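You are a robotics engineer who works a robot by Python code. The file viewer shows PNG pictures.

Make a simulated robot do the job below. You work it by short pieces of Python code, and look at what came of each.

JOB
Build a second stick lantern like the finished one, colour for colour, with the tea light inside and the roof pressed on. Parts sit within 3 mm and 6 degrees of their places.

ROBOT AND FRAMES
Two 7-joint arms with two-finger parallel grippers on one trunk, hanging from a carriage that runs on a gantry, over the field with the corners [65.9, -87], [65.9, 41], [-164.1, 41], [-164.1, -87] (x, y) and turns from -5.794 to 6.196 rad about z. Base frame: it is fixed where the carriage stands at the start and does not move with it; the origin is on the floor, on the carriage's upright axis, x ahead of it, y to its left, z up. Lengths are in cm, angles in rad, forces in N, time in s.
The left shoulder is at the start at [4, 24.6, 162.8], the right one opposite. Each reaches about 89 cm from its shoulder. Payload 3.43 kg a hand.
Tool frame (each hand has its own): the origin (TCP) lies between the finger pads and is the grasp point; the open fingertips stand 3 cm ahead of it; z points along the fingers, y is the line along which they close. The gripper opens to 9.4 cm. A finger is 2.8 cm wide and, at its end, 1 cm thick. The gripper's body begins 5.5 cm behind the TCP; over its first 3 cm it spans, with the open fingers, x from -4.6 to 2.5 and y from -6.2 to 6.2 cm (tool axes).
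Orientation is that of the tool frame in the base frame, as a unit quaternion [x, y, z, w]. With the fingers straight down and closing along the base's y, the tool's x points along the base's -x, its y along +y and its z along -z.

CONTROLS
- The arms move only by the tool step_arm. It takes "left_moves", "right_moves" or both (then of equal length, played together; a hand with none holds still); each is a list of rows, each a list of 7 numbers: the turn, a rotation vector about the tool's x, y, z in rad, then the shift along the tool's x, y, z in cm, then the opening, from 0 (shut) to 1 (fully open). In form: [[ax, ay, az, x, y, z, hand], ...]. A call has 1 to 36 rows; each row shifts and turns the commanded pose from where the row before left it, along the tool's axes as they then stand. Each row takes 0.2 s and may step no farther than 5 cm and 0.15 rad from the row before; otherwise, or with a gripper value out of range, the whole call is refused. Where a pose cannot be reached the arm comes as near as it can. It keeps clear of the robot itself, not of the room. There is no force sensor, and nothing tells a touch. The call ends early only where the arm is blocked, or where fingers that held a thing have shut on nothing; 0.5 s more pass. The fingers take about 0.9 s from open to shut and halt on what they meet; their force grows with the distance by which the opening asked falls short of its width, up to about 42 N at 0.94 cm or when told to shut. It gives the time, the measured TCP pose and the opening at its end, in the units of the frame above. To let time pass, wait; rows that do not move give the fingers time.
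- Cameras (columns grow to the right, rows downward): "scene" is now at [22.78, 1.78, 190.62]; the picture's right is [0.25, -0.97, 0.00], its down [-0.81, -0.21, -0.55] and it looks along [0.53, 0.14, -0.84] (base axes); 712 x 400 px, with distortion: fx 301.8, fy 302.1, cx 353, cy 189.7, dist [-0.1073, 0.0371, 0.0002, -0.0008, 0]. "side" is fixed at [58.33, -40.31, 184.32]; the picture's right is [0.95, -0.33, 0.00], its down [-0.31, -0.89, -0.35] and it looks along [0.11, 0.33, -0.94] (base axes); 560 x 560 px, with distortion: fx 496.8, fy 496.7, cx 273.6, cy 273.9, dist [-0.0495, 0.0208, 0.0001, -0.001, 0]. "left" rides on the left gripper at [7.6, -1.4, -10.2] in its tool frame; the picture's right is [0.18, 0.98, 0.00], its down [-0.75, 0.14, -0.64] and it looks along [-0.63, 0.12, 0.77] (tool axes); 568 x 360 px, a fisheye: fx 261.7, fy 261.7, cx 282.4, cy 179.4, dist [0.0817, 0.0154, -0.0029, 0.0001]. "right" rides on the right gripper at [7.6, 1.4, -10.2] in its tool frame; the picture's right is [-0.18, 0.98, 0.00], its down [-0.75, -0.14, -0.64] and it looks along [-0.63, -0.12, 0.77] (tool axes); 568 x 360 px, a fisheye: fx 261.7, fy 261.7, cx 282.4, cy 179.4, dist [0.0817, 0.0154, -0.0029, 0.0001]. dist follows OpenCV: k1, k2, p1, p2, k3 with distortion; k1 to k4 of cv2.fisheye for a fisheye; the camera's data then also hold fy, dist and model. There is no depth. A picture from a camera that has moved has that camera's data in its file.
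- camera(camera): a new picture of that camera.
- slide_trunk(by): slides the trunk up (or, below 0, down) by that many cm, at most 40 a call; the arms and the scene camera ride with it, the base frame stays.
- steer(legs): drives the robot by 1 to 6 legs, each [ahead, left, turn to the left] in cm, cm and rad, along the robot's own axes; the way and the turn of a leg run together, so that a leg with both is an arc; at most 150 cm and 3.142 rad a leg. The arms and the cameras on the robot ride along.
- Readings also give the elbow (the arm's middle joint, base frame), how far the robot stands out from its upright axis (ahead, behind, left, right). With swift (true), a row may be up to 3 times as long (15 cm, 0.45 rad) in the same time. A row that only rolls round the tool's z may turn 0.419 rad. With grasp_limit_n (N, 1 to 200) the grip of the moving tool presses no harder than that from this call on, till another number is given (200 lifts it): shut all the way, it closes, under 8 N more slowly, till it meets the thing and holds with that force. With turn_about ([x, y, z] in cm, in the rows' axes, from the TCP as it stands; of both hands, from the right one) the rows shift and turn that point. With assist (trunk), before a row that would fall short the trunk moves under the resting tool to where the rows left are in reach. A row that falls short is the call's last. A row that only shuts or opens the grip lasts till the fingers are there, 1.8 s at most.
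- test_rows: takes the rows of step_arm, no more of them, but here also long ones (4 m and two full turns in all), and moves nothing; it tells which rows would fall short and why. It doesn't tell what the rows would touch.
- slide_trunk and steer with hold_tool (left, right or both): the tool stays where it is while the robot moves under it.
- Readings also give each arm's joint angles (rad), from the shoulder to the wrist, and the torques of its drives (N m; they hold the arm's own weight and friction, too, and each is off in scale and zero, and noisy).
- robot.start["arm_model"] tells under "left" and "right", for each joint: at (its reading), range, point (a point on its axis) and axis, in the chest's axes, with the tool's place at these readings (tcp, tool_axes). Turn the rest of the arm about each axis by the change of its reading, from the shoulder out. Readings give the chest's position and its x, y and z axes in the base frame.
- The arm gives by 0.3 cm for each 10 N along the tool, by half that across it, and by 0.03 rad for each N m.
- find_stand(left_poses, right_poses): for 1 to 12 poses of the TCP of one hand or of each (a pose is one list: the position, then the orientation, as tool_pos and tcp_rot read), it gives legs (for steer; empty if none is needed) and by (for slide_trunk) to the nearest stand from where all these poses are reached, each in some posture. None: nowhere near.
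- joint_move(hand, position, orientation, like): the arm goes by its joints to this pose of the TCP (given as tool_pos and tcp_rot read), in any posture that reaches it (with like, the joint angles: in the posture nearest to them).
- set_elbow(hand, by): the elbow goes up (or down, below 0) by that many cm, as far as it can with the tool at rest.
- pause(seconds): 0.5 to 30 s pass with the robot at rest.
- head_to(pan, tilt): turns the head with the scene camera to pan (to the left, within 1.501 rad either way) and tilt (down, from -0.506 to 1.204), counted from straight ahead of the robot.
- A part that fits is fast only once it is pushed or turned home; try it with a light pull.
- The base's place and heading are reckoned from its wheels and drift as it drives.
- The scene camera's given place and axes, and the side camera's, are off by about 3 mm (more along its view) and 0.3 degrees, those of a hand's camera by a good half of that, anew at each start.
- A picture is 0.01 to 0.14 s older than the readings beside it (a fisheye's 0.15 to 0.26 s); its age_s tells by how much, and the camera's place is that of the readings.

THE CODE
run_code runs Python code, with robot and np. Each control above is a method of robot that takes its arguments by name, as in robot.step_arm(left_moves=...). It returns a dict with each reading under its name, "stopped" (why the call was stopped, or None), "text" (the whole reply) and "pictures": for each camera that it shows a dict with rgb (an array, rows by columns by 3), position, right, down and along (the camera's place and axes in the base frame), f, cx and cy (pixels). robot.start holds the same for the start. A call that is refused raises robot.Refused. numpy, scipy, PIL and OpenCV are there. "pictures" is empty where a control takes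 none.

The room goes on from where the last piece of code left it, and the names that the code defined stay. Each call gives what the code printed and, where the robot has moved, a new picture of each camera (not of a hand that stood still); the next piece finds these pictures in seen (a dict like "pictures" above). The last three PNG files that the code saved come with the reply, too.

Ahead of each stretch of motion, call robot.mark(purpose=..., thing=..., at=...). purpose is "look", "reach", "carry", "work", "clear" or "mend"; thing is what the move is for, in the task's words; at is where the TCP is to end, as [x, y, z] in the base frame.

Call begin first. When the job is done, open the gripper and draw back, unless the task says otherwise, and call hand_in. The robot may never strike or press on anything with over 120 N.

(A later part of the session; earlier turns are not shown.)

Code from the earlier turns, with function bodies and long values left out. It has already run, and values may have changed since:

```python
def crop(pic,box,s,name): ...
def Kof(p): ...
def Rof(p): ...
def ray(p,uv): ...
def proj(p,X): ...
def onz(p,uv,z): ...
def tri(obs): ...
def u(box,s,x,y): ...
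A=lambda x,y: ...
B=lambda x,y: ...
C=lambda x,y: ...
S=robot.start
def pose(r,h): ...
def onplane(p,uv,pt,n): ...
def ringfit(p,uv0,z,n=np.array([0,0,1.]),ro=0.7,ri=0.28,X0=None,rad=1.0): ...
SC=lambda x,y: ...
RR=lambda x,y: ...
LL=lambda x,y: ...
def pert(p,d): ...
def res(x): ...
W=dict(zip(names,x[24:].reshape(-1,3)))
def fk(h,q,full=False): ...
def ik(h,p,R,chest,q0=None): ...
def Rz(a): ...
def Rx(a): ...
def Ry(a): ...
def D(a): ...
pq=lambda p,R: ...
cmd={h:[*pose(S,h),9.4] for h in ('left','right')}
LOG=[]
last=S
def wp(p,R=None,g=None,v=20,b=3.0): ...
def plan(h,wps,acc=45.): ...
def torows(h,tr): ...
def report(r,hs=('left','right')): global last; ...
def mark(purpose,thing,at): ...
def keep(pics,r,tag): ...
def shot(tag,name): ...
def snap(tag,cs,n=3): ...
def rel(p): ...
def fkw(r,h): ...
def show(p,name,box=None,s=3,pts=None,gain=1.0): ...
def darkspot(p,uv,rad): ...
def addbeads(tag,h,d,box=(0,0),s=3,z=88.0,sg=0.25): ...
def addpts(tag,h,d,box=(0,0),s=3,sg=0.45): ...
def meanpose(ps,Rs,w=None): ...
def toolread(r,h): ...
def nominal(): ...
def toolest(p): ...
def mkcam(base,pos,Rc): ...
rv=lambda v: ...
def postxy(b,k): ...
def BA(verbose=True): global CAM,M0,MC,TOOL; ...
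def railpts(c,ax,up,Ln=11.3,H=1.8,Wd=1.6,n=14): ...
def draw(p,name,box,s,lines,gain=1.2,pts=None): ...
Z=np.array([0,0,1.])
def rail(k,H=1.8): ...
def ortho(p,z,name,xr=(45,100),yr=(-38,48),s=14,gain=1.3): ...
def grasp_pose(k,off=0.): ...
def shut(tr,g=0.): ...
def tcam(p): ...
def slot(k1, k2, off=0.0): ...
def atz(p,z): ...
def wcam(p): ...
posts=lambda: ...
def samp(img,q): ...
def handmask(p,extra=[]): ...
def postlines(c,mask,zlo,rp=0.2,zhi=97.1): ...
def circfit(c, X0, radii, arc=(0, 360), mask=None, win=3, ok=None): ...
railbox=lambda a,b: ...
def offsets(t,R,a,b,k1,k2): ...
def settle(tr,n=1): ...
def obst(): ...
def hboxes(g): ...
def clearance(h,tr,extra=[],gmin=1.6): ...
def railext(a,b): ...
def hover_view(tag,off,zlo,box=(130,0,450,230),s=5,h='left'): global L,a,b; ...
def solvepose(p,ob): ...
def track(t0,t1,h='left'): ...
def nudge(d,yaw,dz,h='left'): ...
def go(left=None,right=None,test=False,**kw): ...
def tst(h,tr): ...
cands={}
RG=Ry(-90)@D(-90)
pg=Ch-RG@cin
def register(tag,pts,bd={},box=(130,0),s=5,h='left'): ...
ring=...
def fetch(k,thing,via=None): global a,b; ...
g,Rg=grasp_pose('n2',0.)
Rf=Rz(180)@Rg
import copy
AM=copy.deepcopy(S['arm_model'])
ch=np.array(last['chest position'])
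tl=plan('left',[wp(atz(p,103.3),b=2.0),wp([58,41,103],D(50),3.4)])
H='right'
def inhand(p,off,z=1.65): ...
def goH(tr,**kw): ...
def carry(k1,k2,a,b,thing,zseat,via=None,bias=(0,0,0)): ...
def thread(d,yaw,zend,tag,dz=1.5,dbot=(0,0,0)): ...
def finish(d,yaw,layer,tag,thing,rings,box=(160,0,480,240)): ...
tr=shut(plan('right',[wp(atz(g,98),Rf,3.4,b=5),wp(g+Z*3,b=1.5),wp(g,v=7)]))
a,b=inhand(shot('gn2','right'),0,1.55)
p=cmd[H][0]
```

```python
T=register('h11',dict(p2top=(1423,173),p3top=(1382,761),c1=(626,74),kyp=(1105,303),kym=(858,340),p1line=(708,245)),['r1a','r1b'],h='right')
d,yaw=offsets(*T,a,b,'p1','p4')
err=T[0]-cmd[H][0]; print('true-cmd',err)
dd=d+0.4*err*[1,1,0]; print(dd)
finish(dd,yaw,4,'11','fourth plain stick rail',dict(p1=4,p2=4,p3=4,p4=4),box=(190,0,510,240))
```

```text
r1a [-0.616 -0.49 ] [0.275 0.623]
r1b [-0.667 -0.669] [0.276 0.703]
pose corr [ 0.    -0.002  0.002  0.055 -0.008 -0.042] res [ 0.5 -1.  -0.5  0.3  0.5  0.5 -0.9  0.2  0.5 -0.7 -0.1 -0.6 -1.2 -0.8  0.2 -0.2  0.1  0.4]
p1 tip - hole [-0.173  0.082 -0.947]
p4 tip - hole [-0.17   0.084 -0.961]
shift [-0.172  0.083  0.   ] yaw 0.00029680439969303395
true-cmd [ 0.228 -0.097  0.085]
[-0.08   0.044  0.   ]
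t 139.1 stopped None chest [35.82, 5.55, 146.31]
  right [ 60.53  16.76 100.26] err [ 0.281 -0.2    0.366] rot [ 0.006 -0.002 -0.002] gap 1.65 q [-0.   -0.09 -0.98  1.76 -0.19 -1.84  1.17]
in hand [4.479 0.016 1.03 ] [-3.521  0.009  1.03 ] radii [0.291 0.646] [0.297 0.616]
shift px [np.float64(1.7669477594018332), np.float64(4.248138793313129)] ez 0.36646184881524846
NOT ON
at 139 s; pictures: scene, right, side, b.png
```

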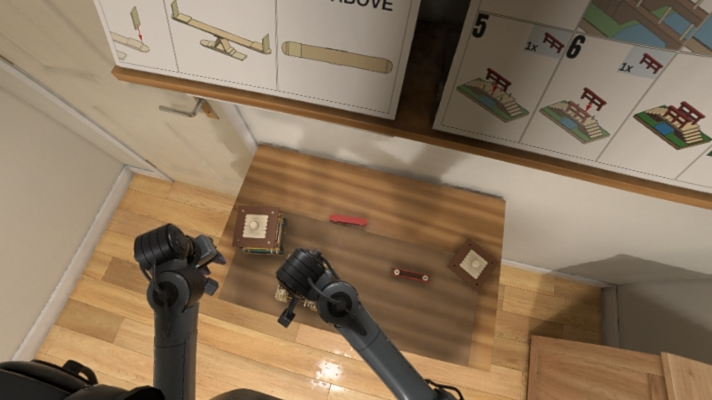

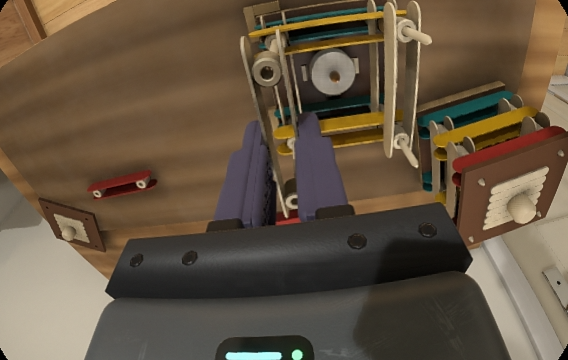

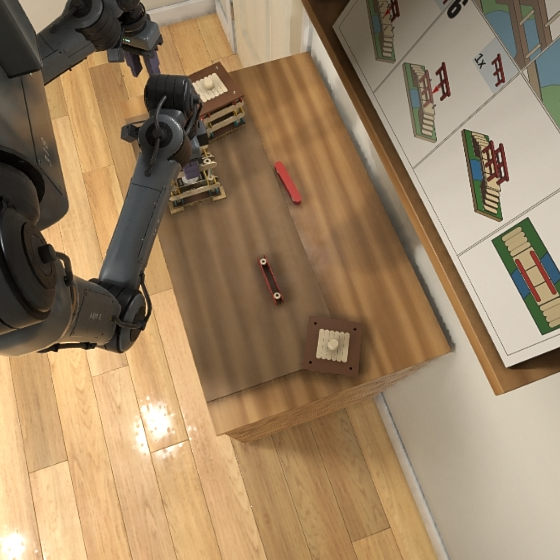

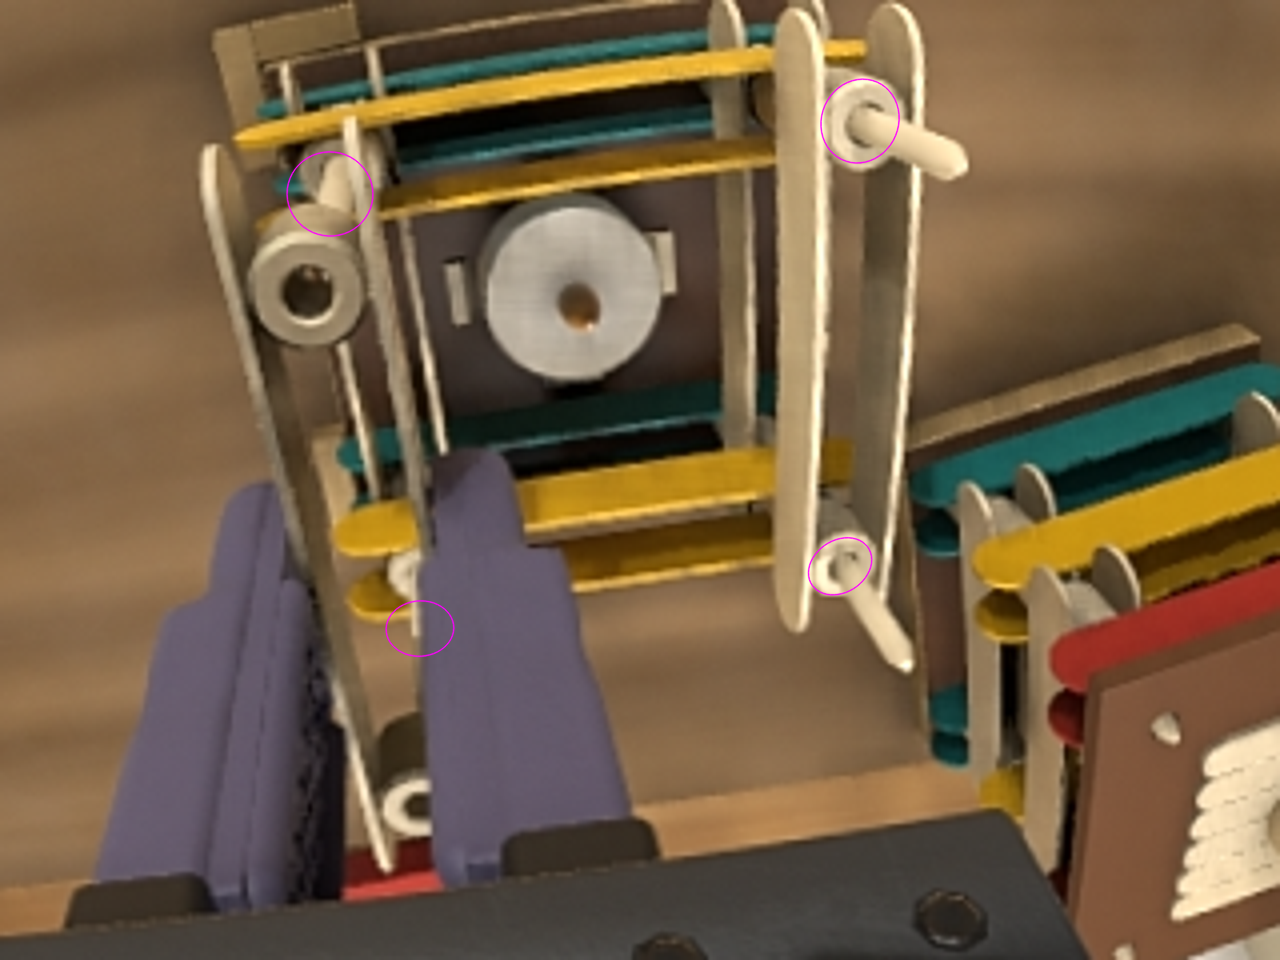

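```python
L=[]
T=register('d11',dict(p2top=(961,166),p3top=(906,665),c1=(262,68),kyp=(665,262),kym=(456,293),p1line=(334,200)),['r1a','r1b'],box=(190,0),s=4,h='right')
a,b=inhand(shot('d11','right'),-.48,1.03)
d,yaw=offsets(*T,a,b,'p1','p4'); print(T[0]-cmd[H][0])
for rr_,cc in LOG[-2:]: print(rr_['right_joint torques'])
c=mkcam(shot('d11','right'),T[0]+T[1]@MC[H][0],MC[H][1]@T[1].T)
draw(c,'a.png',(230,20,320,225),6,posts()+[T[0]+l@T[1].T for l in railpts((a+b)/2+[0,0,.92],a-b,-Z,Ln=11.4,H=1.85,Wd=1.55)])
```

```text
r1a [ 0.797 -1.035] [0.292 0.65 ]
r1b [ 0.661 -1.172] [0.241 0.626]
pose corr [-0.003 -0.001  0.002 -0.021 -0.067  0.053] res [-0.  -0.4 -0.3  0.4 -0.7  0.2 -0.4  0.3  1.  -0.7  0.5 -0.2  0.2  0.1  0.2]
in hand [4.479 0.017 1.031] [-3.521  0.01   1.031] radii [0.291 0.646] [0.298 0.617]
p1 tip - hole [-0.051  0.19   0.234]
p4 tip - hole [-0.048  0.202  0.203]
shift [-0.05   0.197  0.   ] yaw 0.001478004250383029
[ 0.23  -0.263  0.488]
[5.02, -9.99, -0.23, 9.52, 0.01, 0.1, 0.06]
[4.08, -7.52, -0.64, 5.76, -0.08, 0.22, -0.09]
at 139 s; pictures: a.png
```

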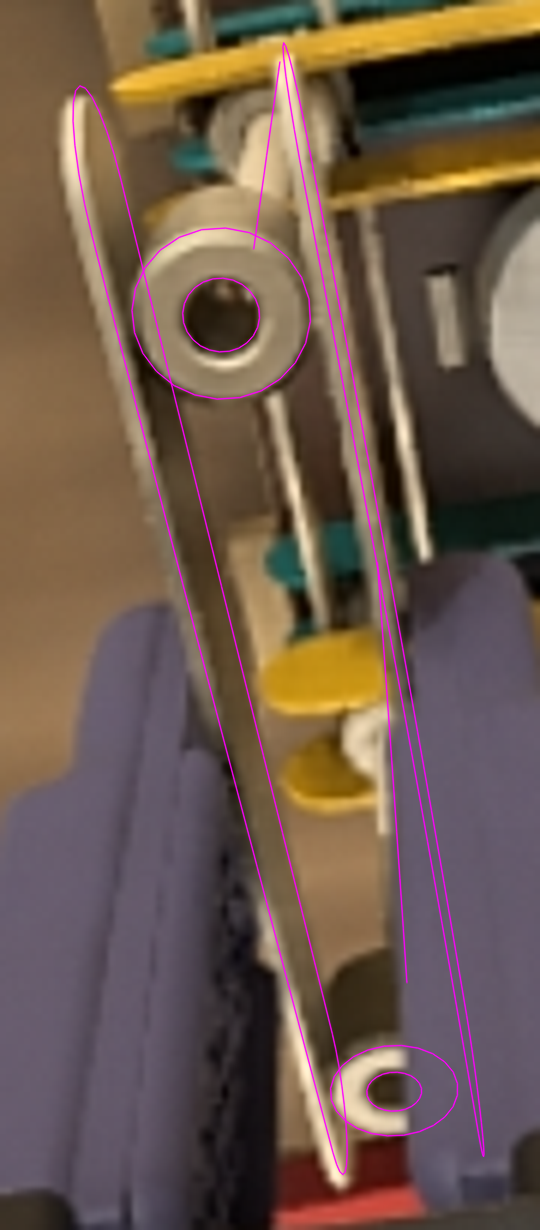

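```python
p=cmd[H][0]; mark('mend','fourth plain stick rail',atz(p,95.8))
r=nudge(np.array([-.06,.13,0]),0,-0.85,h='right'); snap('k11',['right'])
a,b=inhand(shot('k11','right'),-.48,1.03)
T=track('d11','k11','right'); d,yaw=offsets(*T,a,b,'p1','p4'); print(T[0]-cmd[H][0],r['right_joint torques'])
```

```text
t 140.1 stopped None chest [35.79, 5.55, 146.3]
  right [ 60.36  16.9  100.79] err [ 0.171 -0.19   0.046] rot [ 0.004 -0.    -0.   ] gap 1.67 q [ 0.   -0.1  -0.98  1.77 -0.19 -1.85  1.17]
in hand [4.542 0.058 0.861] [-3.458  0.011  0.861] radii [0.291 0.638] [0.307 0.613]
pose corr [ 0.001  0.     0.002 -0.02  -0.015  0.025] res [-0.4 -0.2  0.1  0.8  0.2  0.4  0.3 -0.1  0.1 -5.1  0.2  0.1 -0.   0.2]
p1 tip - hole [ 0.203 -0.072 -0.437]
p4 tip - hole [ 0.206 -0.026 -0.437]
shift [ 0.205 -0.046  0.   ] yaw 0.005697871123091153
[ 0.109 -0.172  0.122] [4.84, -9.98, -0.42, 9.1, -0.04, 0.15, 0.02]
at 140 s; pictures: scene, right, side
```

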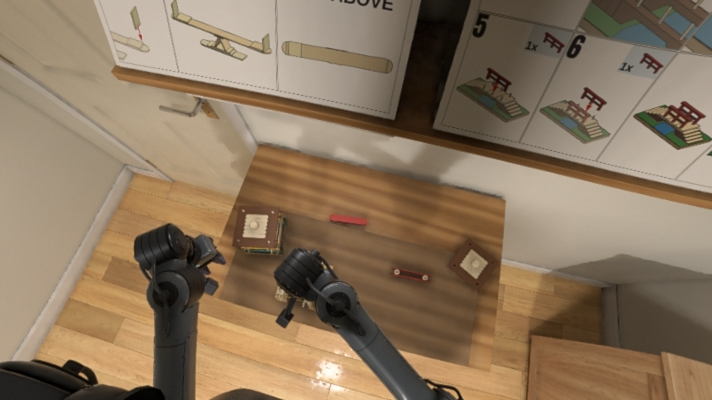

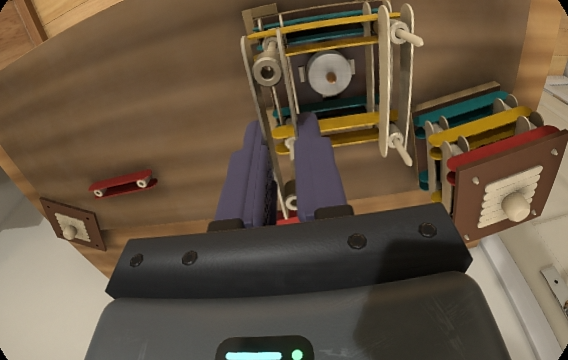

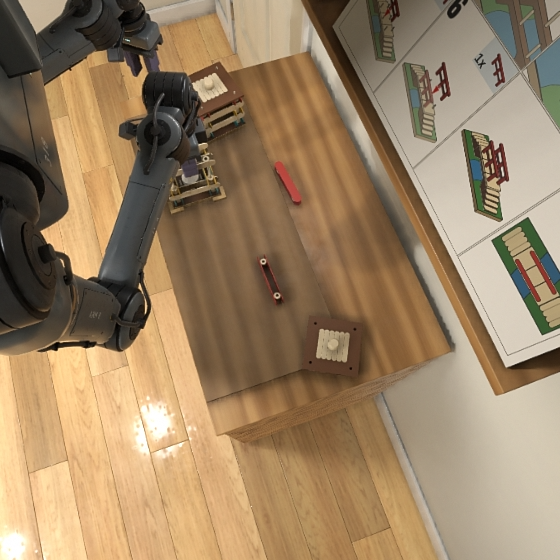

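```python
r=nudge(np.array([.16,-.01,0]),0.002,0.15,h='right'); snap('k11b',['right'])
a,b=inhand(shot('k11b','right'),4-a[0],a[2])
T=track('d11','k11b','right'); d,yaw=offsets(*T,a,b,'p1','p4'); print(T[0]-cmd[H][0],r['right_joint torques'])
c=mkcam(shot('k11b','right'),T[0]+T[1]@MC[H][0],MC[H][1]@T[1].T)
draw(c,'a.png',(230,20,320,225),6,posts()+[T[0]+l@T[1].T for l in railpts((a+b)/2+[0,0,.92],a-b,-Z,Ln=11.4,H=1.85,Wd=1.55)+[ring(q+[0,0,1.75],.63) for q in(a,b)]])
```

```text
t 140.9 stopped None chest [35.79, 5.55, 146.31]
  right [ 60.51  16.93 100.73] err [ 0.161 -0.15   0.136] rot [ 0.004  0.    -0.002] gap 1.67 q [ 0.   -0.1  -0.98  1.76 -0.19 -1.85  1.17]
in hand [4.541 0.053 0.861] [-3.459  0.017  0.861] radii [0.289 0.637] [0.31  0.617]
pose corr [ 0.001  0.001  0.002 -0.017 -0.067  0.   ] res [-0.5  0.1  0.2  1.   0.2  0.7 -0.1 -2.1  0.2 -4.4  0.   0.3  0.1 -0.1]
p1 tip - hole [ 0.036 -0.054 -0.274]
p4 tip - hole [ 0.039 -0.02  -0.263]
shift [ 0.038 -0.035  0.   ] yaw 0.004203800033099879
[ 0.119 -0.175  0.104] [5.22, -10.44, -0.72, 9.66, -0.05, 0.01, 0.05]
at 141 s; pictures: scene, side, a.png
```

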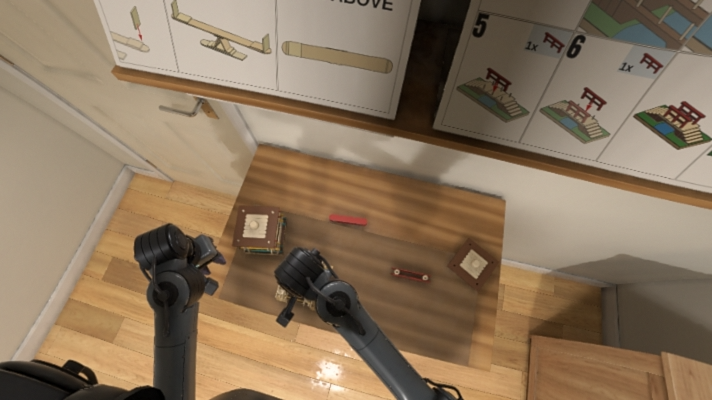

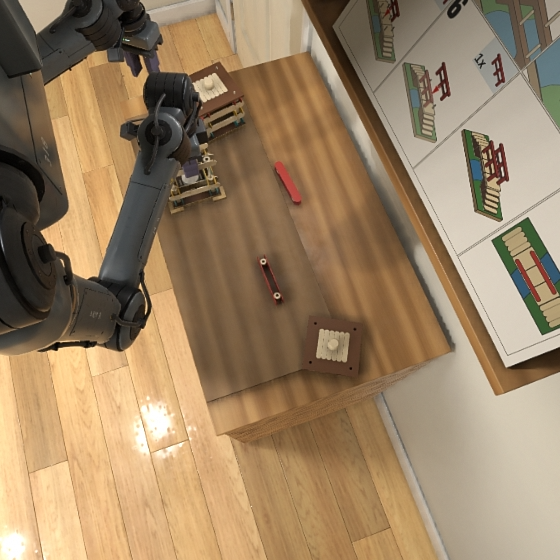

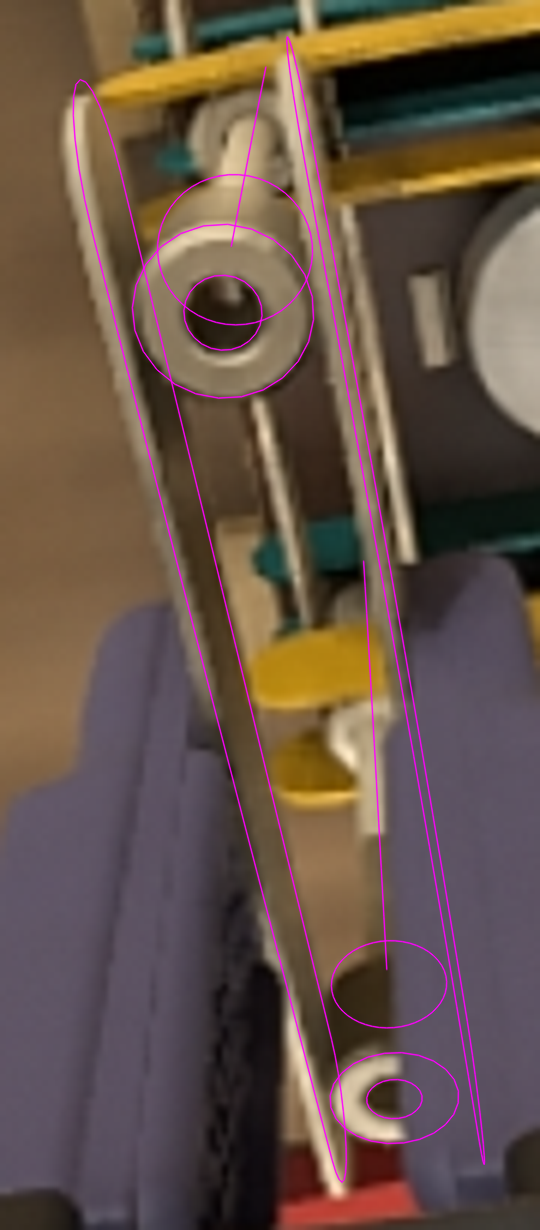

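```python
def thread(d,yaw,zend,tag,dz=1.5,dbot=(0,0,0)):
    p,R,_=cmd[H]; p=p+d; R=rv([0,0,yaw])@R
    goH(settle(plan(H,[wp(p-Z*.2,R,v=1.5,b=0.1),wp(p-Z*dz,v=1.5)]),1))
    snap(tag,[H],1); a2,b2=inhand(shot(tag,H),4-a[0],a[2]); c=tcam(shot(tag,H))
    sh=[np.linalg.norm(proj(c,x)-proj(c,y)) for x,y in((a,a2),(b,b2))]; ez=pose(last,H)[0][2]-cmd[H][0][2]; print('shift px',sh,'ez',ez,last[H+'_joint torques'])
    if max(sh)>1.0 or ez>0.35: print('NOT ON'); return False
    goH(plan(H,([wp(atz(p,zend+1.2)+dbot,v=6,b=0)] if p[2]-dz>zend+1.5 else [])+[wp(atz(p,zend)+dbot,v=3)])); return True
def finish(d,yaw,layer,tag,thing,rings,box=(160,0,480,240),dz=2.0):
    assert np.linalg.norm(d)<.35 and abs(yaw)<.02
    zend=87.3+1.85*layer+a[2]-0.05
    if thread(d,yaw*.5,zend,'i'+tag,dz=dz):
        assert pose(last,H)[0][2]-zend<.35
        p,R,_=cmd[H]; mark('clear',thing,atz(p,103)); goH(settle([[p,R,2.6]],1))
    snap('d'+tag,[H]); c=wcam(shot('d'+tag,H))
    draw(c,'b.png',box,4,[ring(atz(W[k+'top'],87.3+1.85*n),.63) for k,n in rings.items()])
mark('carry','fourth plain stick rail',atz(cmd[H][0],95.6))
finish(np.array([.02,0,0]),0,4,'11b','fourth plain stick rail',dict(p1=4,p2=4,p3=4,p4=4),box=(190,0,510,240),dz=1.2)
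```

```text
t 142.1 stopped None chest [35.78, 5.56, 146.31]
  right [60.53 17.   99.36] err [ 0.161 -0.08  -0.034] rot [ 0.004  0.    -0.002] gap 1.67 q [ 0.   -0.09 -0.98  1.74 -0.19 -1.81  1.17]
in hand [4.539 0.044 0.864] [-3.461  0.013  0.864] radii [0.285 0.637] [0.307 0.61 ]
shift px [np.float64(0.19952786392055208), np.float64(0.05017682927962502)] ez -0.033538151184743015 [5.67, -9.33, 0.42, 9.31, 0.05, 0.0, 0.1]
t 143.4 stopped None chest [35.79, 5.54, 146.32]
  right [60.47 17.   95.71] err [ 0.101 -0.08   0.199] rot [ 0.004  0.002 -0.002] gap 1.67 q [ 0.01 -0.07 -1.    1.65 -0.18 -1.71  1.18]
t 144.3 stopped None chest [35.8, 5.55, 146.3]
  right [60.4  17.05 95.53] err [ 0.031 -0.03   0.019] rot [-0.006 -0.002 -0.004] gap 2.65 q [ 0.02 -0.07 -1.    1.63 -0.18 -1.71  1.18]
at 144 s; pictures: scene, right, side, b.png
```

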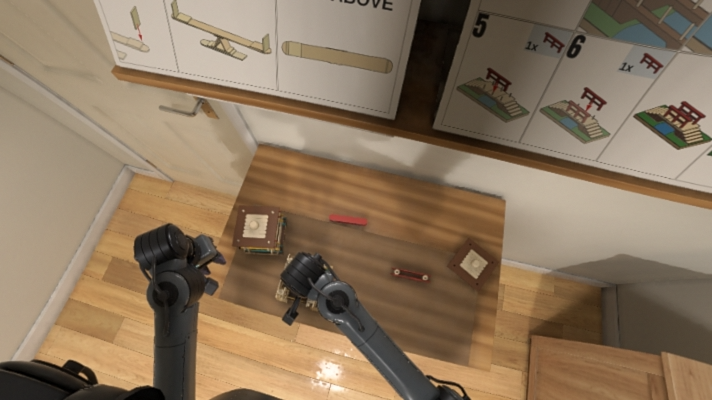

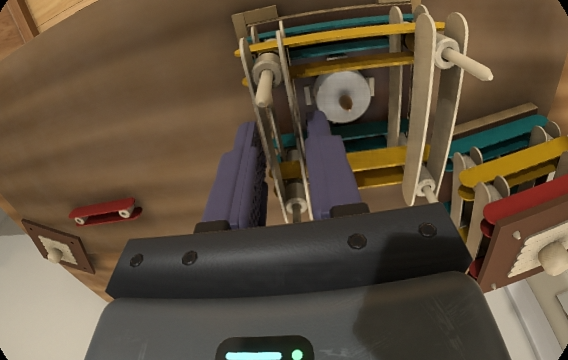

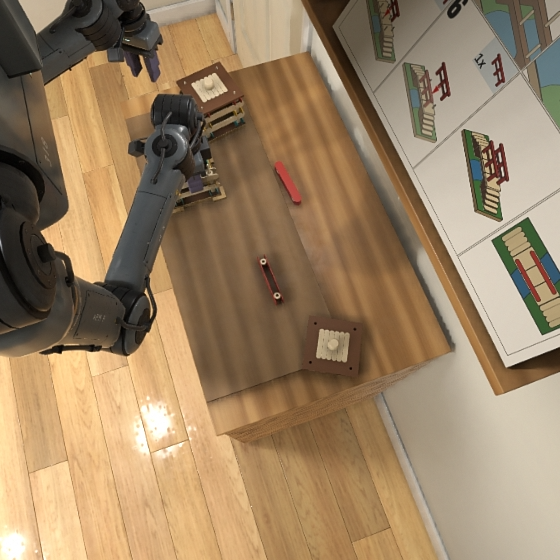

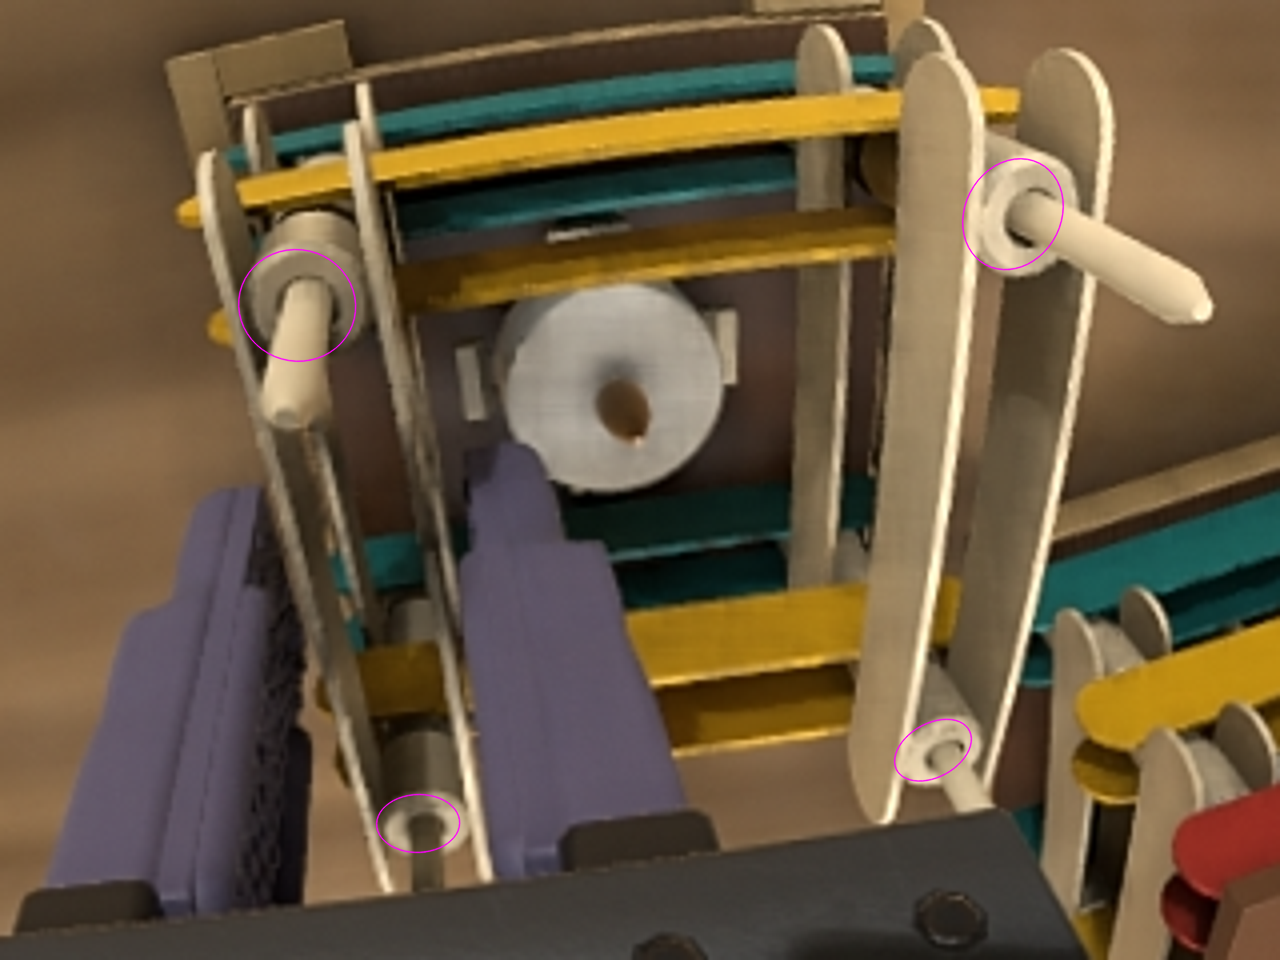

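```python
p,R,_=cmd[H]; g,Rg=grasp_pose('r1',0.); g[2]=89.55; g[1]+=.15; Rf=Rz(180)@Rg
tr=shut(plan(H,[wp(atz(p,103.0),b=2.0),wp(atz(g,99),Rf,3.4,b=5),wp(g+Z*3,b=1.5),wp(g,v=7)]))
cl=clearance(H,tr); assert cl.min()>.8
q,Rq=slot('p2','p1')
ok=tst(H,tr[::2]+[[g,Rf,0],[atz(g,102.5),Rf,0],[atz(q,102),Rq,0],[atz(q,97.8),Rq,0]])
if ok:
    mark('reach','red stick rail',g)
    r=goH(tr,grasp_limit_n=15); snap('gr1',['right'],2); a,b=inhand(shot('gr1','right'),-.1,1.55)
    assert 1.4<r['right_finger_gap']<1.85 and abs(a[0]-4)<.5 and 1.1<a[2]<2
    r=carry('p2','p1',a,b,'red stick rail',94.7,bias=(-.1,.1,-.1))
    hover_view('h12',4-a[0],95.6,h='right'); offsets(*toolest(shot('h12','right')),a,b,'p2','p1')
```

```text
right clearance [ 2.3  2.3  2.   1.8  1.8  2.5  3.8  5.5  7.5  9.8 12.2 12.6 13.7 14.9 15.1 14.4 14.1 13.9 13.8 13.8]
14 every row is in reach
t 150.4 stopped None chest [35.79, 5.55, 146.28]
  right [69.1  -6.94 89.52] err [-0.024 -0.02  -0.03 ] rot [-0.004  0.004  0.002] gap 1.64 q [-0.19  0.09 -0.45  1.76  0.28 -1.55  1.71]
in hand [ 3.971 -0.009  1.535] [-4.029  0.011  1.535] radii [0.294 0.618] [0.327 0.63 ]
right clearance [13.8 13.9 14.4 15.6 14.  10.6  7.1  3.8  2.5  1.9  0.8  0.5  0.5  0.5  0.5  0.5]
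24 every row is in reach
t 153.7 stopped None chest [35.79, 5.55, 146.31]
  right [ 56.07  21.17 101.96] err [0.203 0.117 0.157] rot [-0.003  0.003  0.   ] gap 1.64 q [ 0.11 -0.12 -1.27  1.72  0.25 -1.88  2.6 ]
in hand [ 3.941 -0.017  1.627] [-4.059 -0.013  1.627] radii [0.293 0.621] [0.284 0.636]
{'p1top': [823.0, 884.0], 'p2top': [706.0, 335.0], 'p3top': [1413.0, 241.0], 'p4top': [1368.0, 808.0], 'c1': [754.0, 640.0], 'c2': [636.0, 114.0], 'c3': [1241.0, 38.0], 'c4': [1254.0, 563.0], 'kxm': [862.0, 380.0], 'kym': [995.0, 470.0], 'kyp': [969.0, 239.0], 'kxp': [1105.0, 344.0]}
p2 tip - hole [-0.038 -0.106 -0.786]
p1 tip - hole [-0.048 -0.109 -0.808]
shift [-0.043 -0.108  0.   ] yaw -0.0013286340150029164
at 154 s; pictures: scene, right, side, a.png
```

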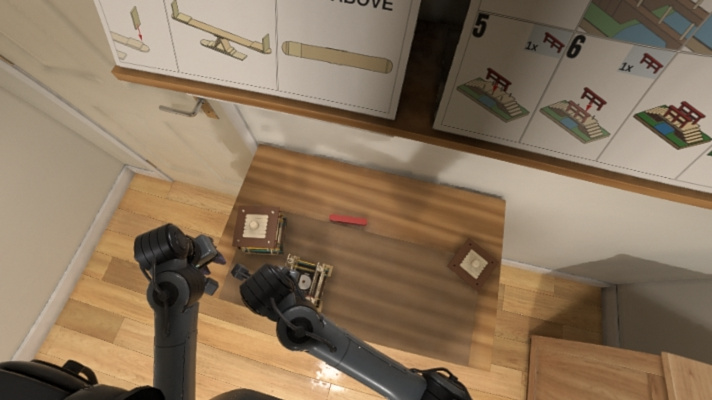

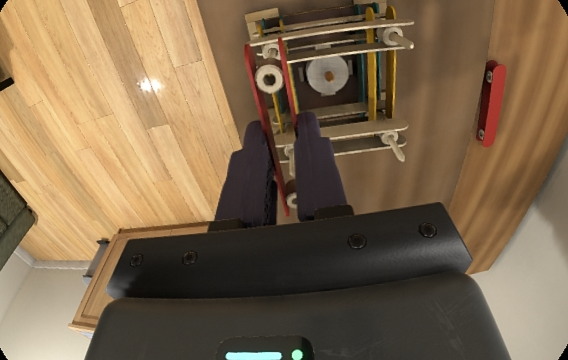

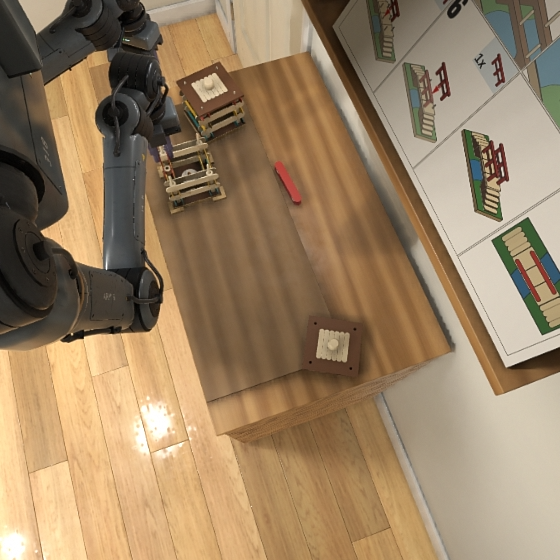

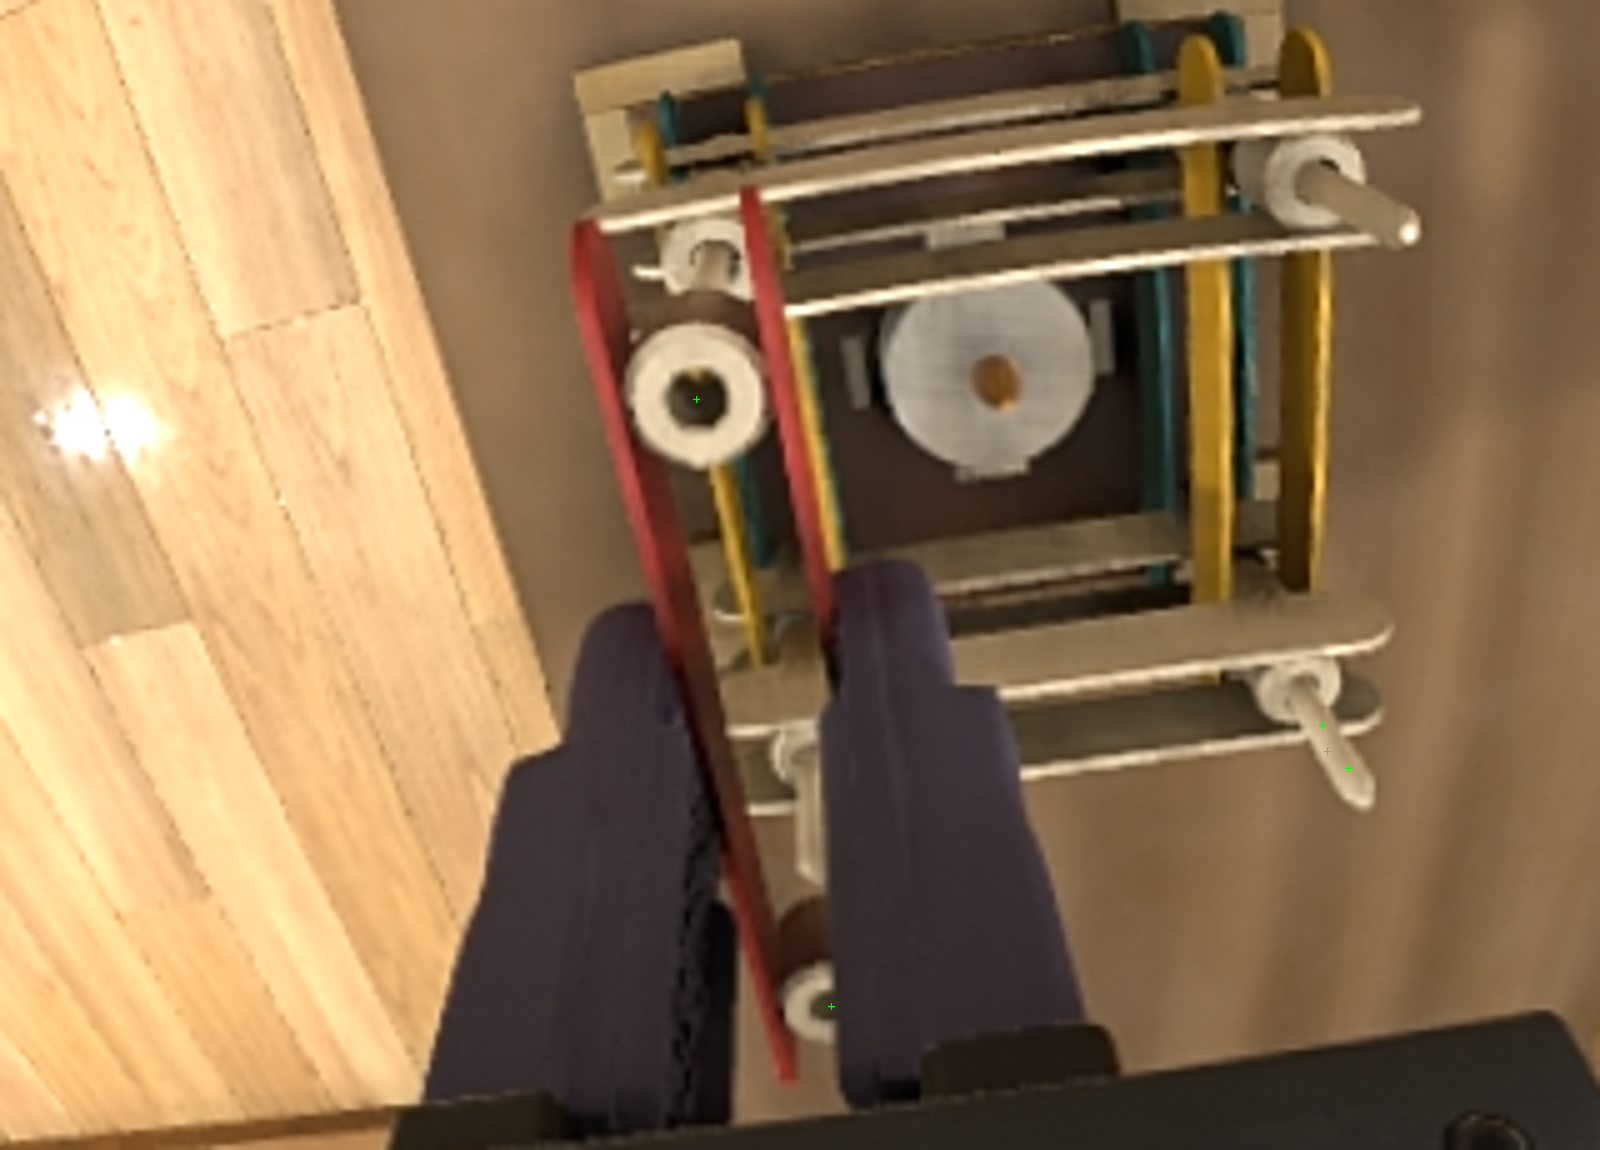

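```python
T=register('h12',dict(p3top=(1409,234),p4top=(1366,802),kyp=(965,234),kxp=(1103,337),kxm=(857,372),kym=(992,468),p2line=(711,280)),h='right')
d,yaw=offsets(*T,a,b,'p2','p1')
if np.linalg.norm(d)>.07:
    r=nudge(d*.85,0,.65,h='right'); snap('k12',['right']); d,yaw=offsets(*track('h12','k12','right'),a,b,'p2','p1'); dz=1.2
else: dz=1.85
if np.linalg.norm(d)<.12: finish(d*.7,yaw,5,'12','red stick rail',dict(p1=5,p2=5,p3=4,p4=4),box=(190,0,510,240),dz=dz)
```

```text
pose corr [-0.002 -0.001 -0.     0.032 -0.075  0.02 ] res [ 0.1 -0.1 -0.3  0.1  0.4  0.1 -0.6  0.7  0.9  1.2 -0.1 -1.1 -0.3 -0.1  1.6 -0.3]
p2 tip - hole [-0.073 -0.025 -0.799]
p1 tip - hole [-0.083 -0.028 -0.835]
shift [-0.078 -0.027  0.   ] yaw -0.0011998474300304969
t 154.6 stopped None chest [35.79, 5.55, 146.31]
  right [ 56.07  21.08 101.23] err [0.269 0.049 0.077] rot [-0.003  0.006  0.   ] gap 1.64 q [ 0.11 -0.11 -1.27  1.71  0.25 -1.86  2.6 ]
pose corr [-0.002 -0.    -0.001 -0.009 -0.076  0.035] res [ 0.3 -0.2 -0.5  0.  -1.6 -0.2  0.2  2.5  2.  -0.2]
p2 tip - hole [ 0.006  0.105 -0.072]
p1 tip - hole [ 0.     0.103 -0.113]
shift [0.003 0.104 0.   ] yaw -0.0006945867058834127
t 156.1 stopped None chest [35.79, 5.55, 146.31]
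  right [55.89 21.07 99.95] err [ 0.087 -0.033 -0.003] rot [-0.003  0.003  0.002] gap 1.64 q [ 0.1  -0.11 -1.27  1.68  0.26 -1.83  2.6 ]
in hand [ 3.941 -0.015  1.627] [-4.059 -0.018  1.627] radii [0.293 0.619] [0.284 0.635]
shift px [np.float64(0.03653782550978386), np.float64(0.08744379274452448)] ez -0.0027366912756860984 [4.18, -11.98, 0.81, 9.12, -0.08, 0.06, 0.0]
t 157.2 stopped None chest [35.79, 5.55, 146.31]
  right [55.87 21.03 98.21] err [ 0.067 -0.073  0.083] rot [-0.003  0.006  0.002] gap 1.64 q [ 0.08 -0.11 -1.27  1.64  0.26 -1.78  2.58]
t 158.1 stopped None chest [35.79, 5.55, 146.31]
  right [55.88 21.03 98.21] err [ 0.077 -0.073  0.083] rot [-0.003  0.006  0.001] gap 2.65 q [ 0.08 -0.11 -1.27  1.64  0.26 -1.78  2.58]
at 158 s; pictures: scene, right, side, b.png
```

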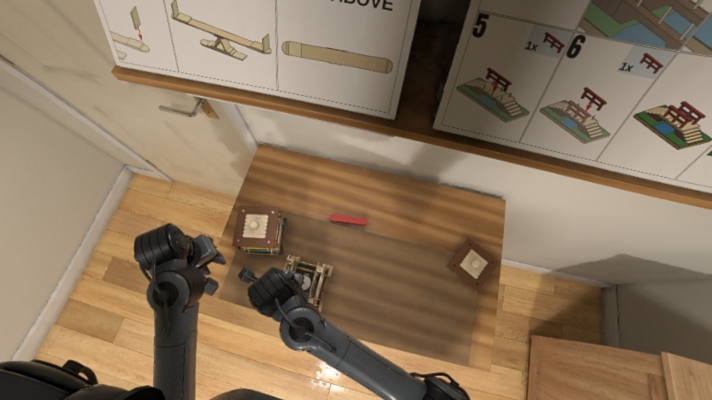

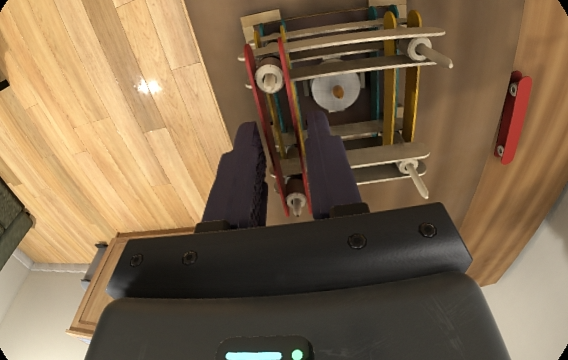

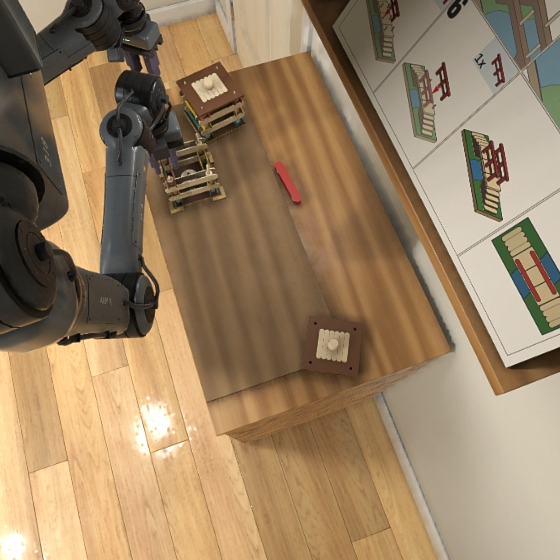

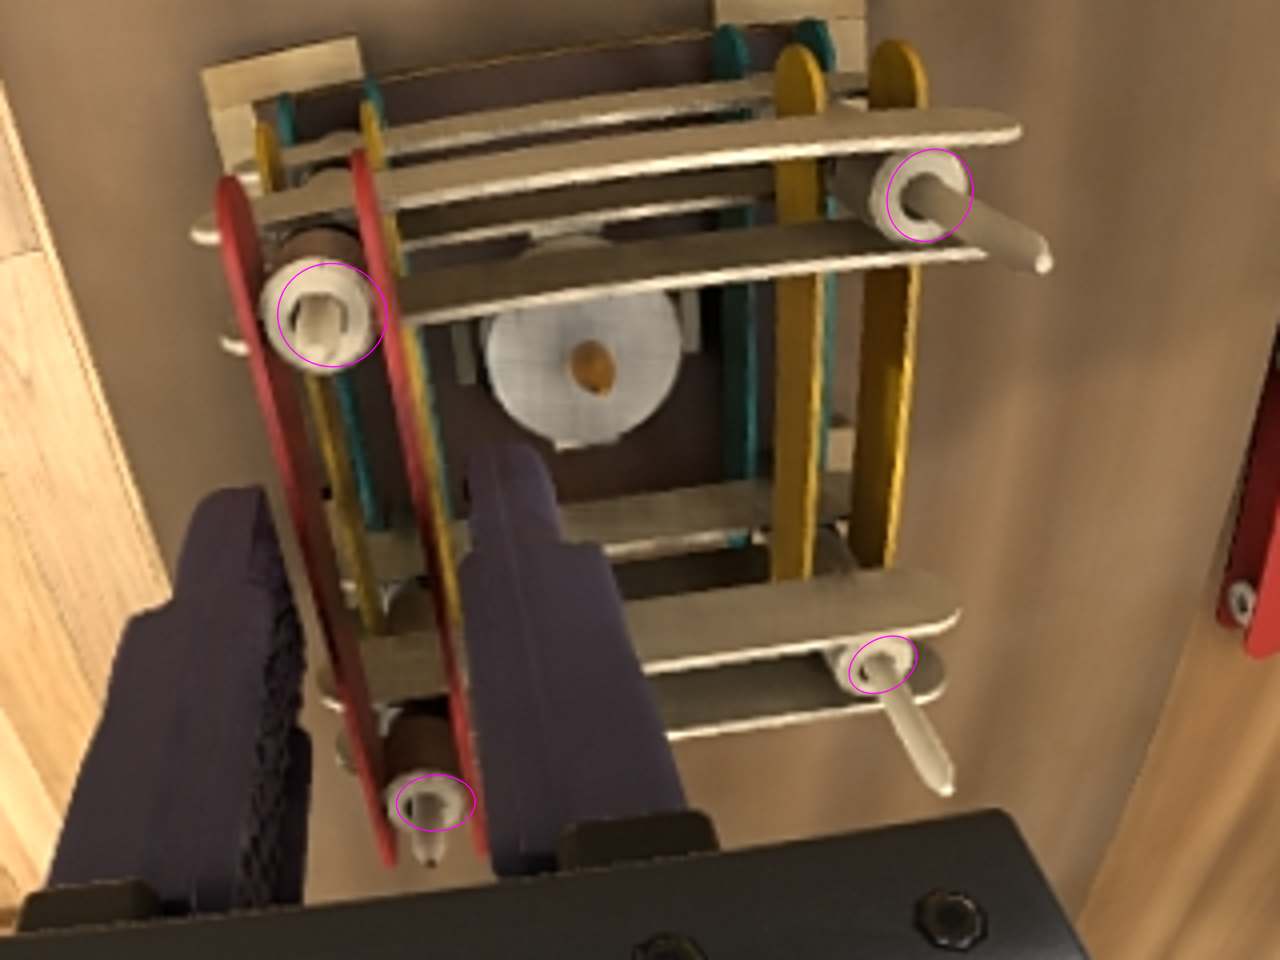

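```python
print(W['rlb'],W['rla'])
p,R,_=cmd[H]; gr=np.array([81.15,10.2,88.5]); Rr=D(-83.8)
for nm,w in dict(
  a=[wp(atz(p,103.0),b=1.6),wp([62,12,102.5],b=3),wp(atz(gr,98),Rr,2.6,b=5),wp(atz(gr,92),v=12)],
  b=[wp(atz(p,103.0),b=1.6),wp(atz(gr,101),Rr,2.6,b=7),wp(atz(gr,92),v=12)]).items():
    cands[nm]=plan(H,w); clearance(H,cands[nm]); tst(H,cands[nm]); tst(H,cands[nm]+[[gr+Z*1.5,Rr,2.6],[gr,Rr,2.6],[gr+Z*4,Rr,0],[np.array([77,3,98.]),Ry(-40)@D(-87),0],[pg,RG,0]])
```

```text
[80.294  9.83  86.119] [79.481 17.846 85.987]
right clearance [ 2.5  2.2  1.5  1.6  2.1  2.8  3.7  5.5  8.3 10.9 12.2 12.1 11.9]
13 right hand would fall short: row 10, 11, 12 (row 10: the arm would meet the robot's body; short by 3.0 cm and 0.017 rad; another posture of the arm reaches the last pose; with assist the robot looks for a place from which the rows
18 right hand would fall short: row 10, 11, 12, 13, 14, 15, 16 (row 10: the arm would meet the robot's body; short by 3.2 cm and 0.017 rad; another posture of the arm reaches the last pose; with assist the robot looks for a place fro
right clearance [ 2.5  2.5  2.1  1.6  1.3  1.2  2.3  5.6  9.  11.9 13.2 12.8 12.1 11.9]
14 right hand would fall short: row 9, 10, 11, 12, 13, 14 (row 9: the arm would meet the robot's body; short by 1.2 cm and 0.0 rad; another posture of the arm reaches the last pose; with assist the robot looks for a place from which 
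19 right hand would fall short: row 9, 10, 11, 12, 13, 14, 15, 16, 17 (row 9: the arm would meet the robot's body; short by 1.2 cm and 0.0 rad; another posture of the arm reaches the last pose; with assist the robot looks for a place
at 158 s; pictures: scene, side
```

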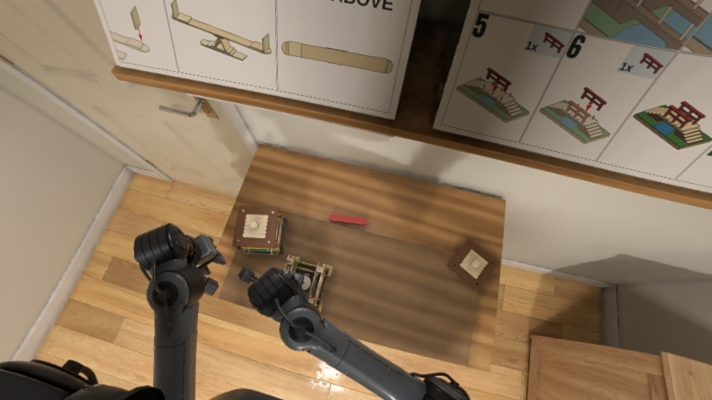

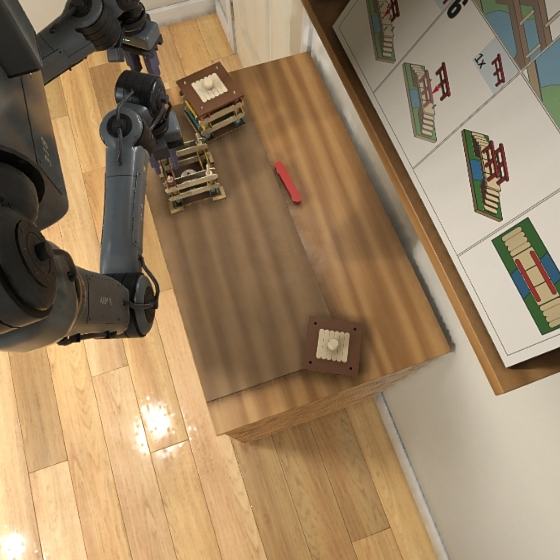

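```python
g5=gr-[0,5,0]
tr=plan(H,[wp(atz(p,103.0),b=1.6),wp(atz(g5,100),Rr,2.6,b=7),wp(atz(g5,92),v=12)])
cl=clearance(H,tr); assert cl.min()>.8
ok=tst(H,tr+[[g5+Z*1.5,Rr,2.6],[g5,Rr,2.6],[g5+Z*4,Rr,0],[np.array([77,0,98.]),Ry(-40)@D(-87),0],[pg,RG,0]])
if ok:
    mark('reach','red stick rail lying on its side',gr); goH(tr)
    c0=np.array(last['chest position'])
    r=robot.steer(legs=[[0,5,0]]); dc=np.array(r['chest position'])-c0; print(dc,r['robot x, y, heading'])
    for h in cmd: cmd[h][0]=cmd[h][0]+dc
    report(r)
    snap('h13',['right','scene']); c=wcam(shot('h13','right'))
    ortho(c,86.85,'b.png',(72,86),(2,24),60)
```

```text
right clearance [ 2.5  2.4  1.7  1.4  1.1  1.   2.5  6.1  9.6 13.  14.6 13.9 13.2 12.9]
19 every row is in reach
t 161.4 stopped None chest [35.79, 5.55, 146.31]
  right [81.07  5.08 92.31] err [-0.08 -0.12  0.31] rot [-0.     0.006 -0.001] gap 2.65 q [ 0.23 -0.14 -0.54  1.3   0.15 -1.57  1.87]
[ 0.14  5.06 -0.06] [35.9, 10.68, -0.004]
t 162.5 stopped None chest [35.93, 10.61, 146.25]
  left [ 57.85  46.42 102.97] err [-0.29  0.36  0.03] rot [-0.002 -0.001  0.001] gap 3.26 q [-0.54 -0.1   0.33  2.37  0.35 -1.84  0.21]
  right [81.16 10.14 92.11] err [-0.13 -0.12  0.17] rot [-0.     0.006 -0.001] gap 2.65 q [ 0.22 -0.14 -0.54  1.3   0.15 -1.57  1.87]
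at 163 s; pictures: scene, right, left, side, b.png
```

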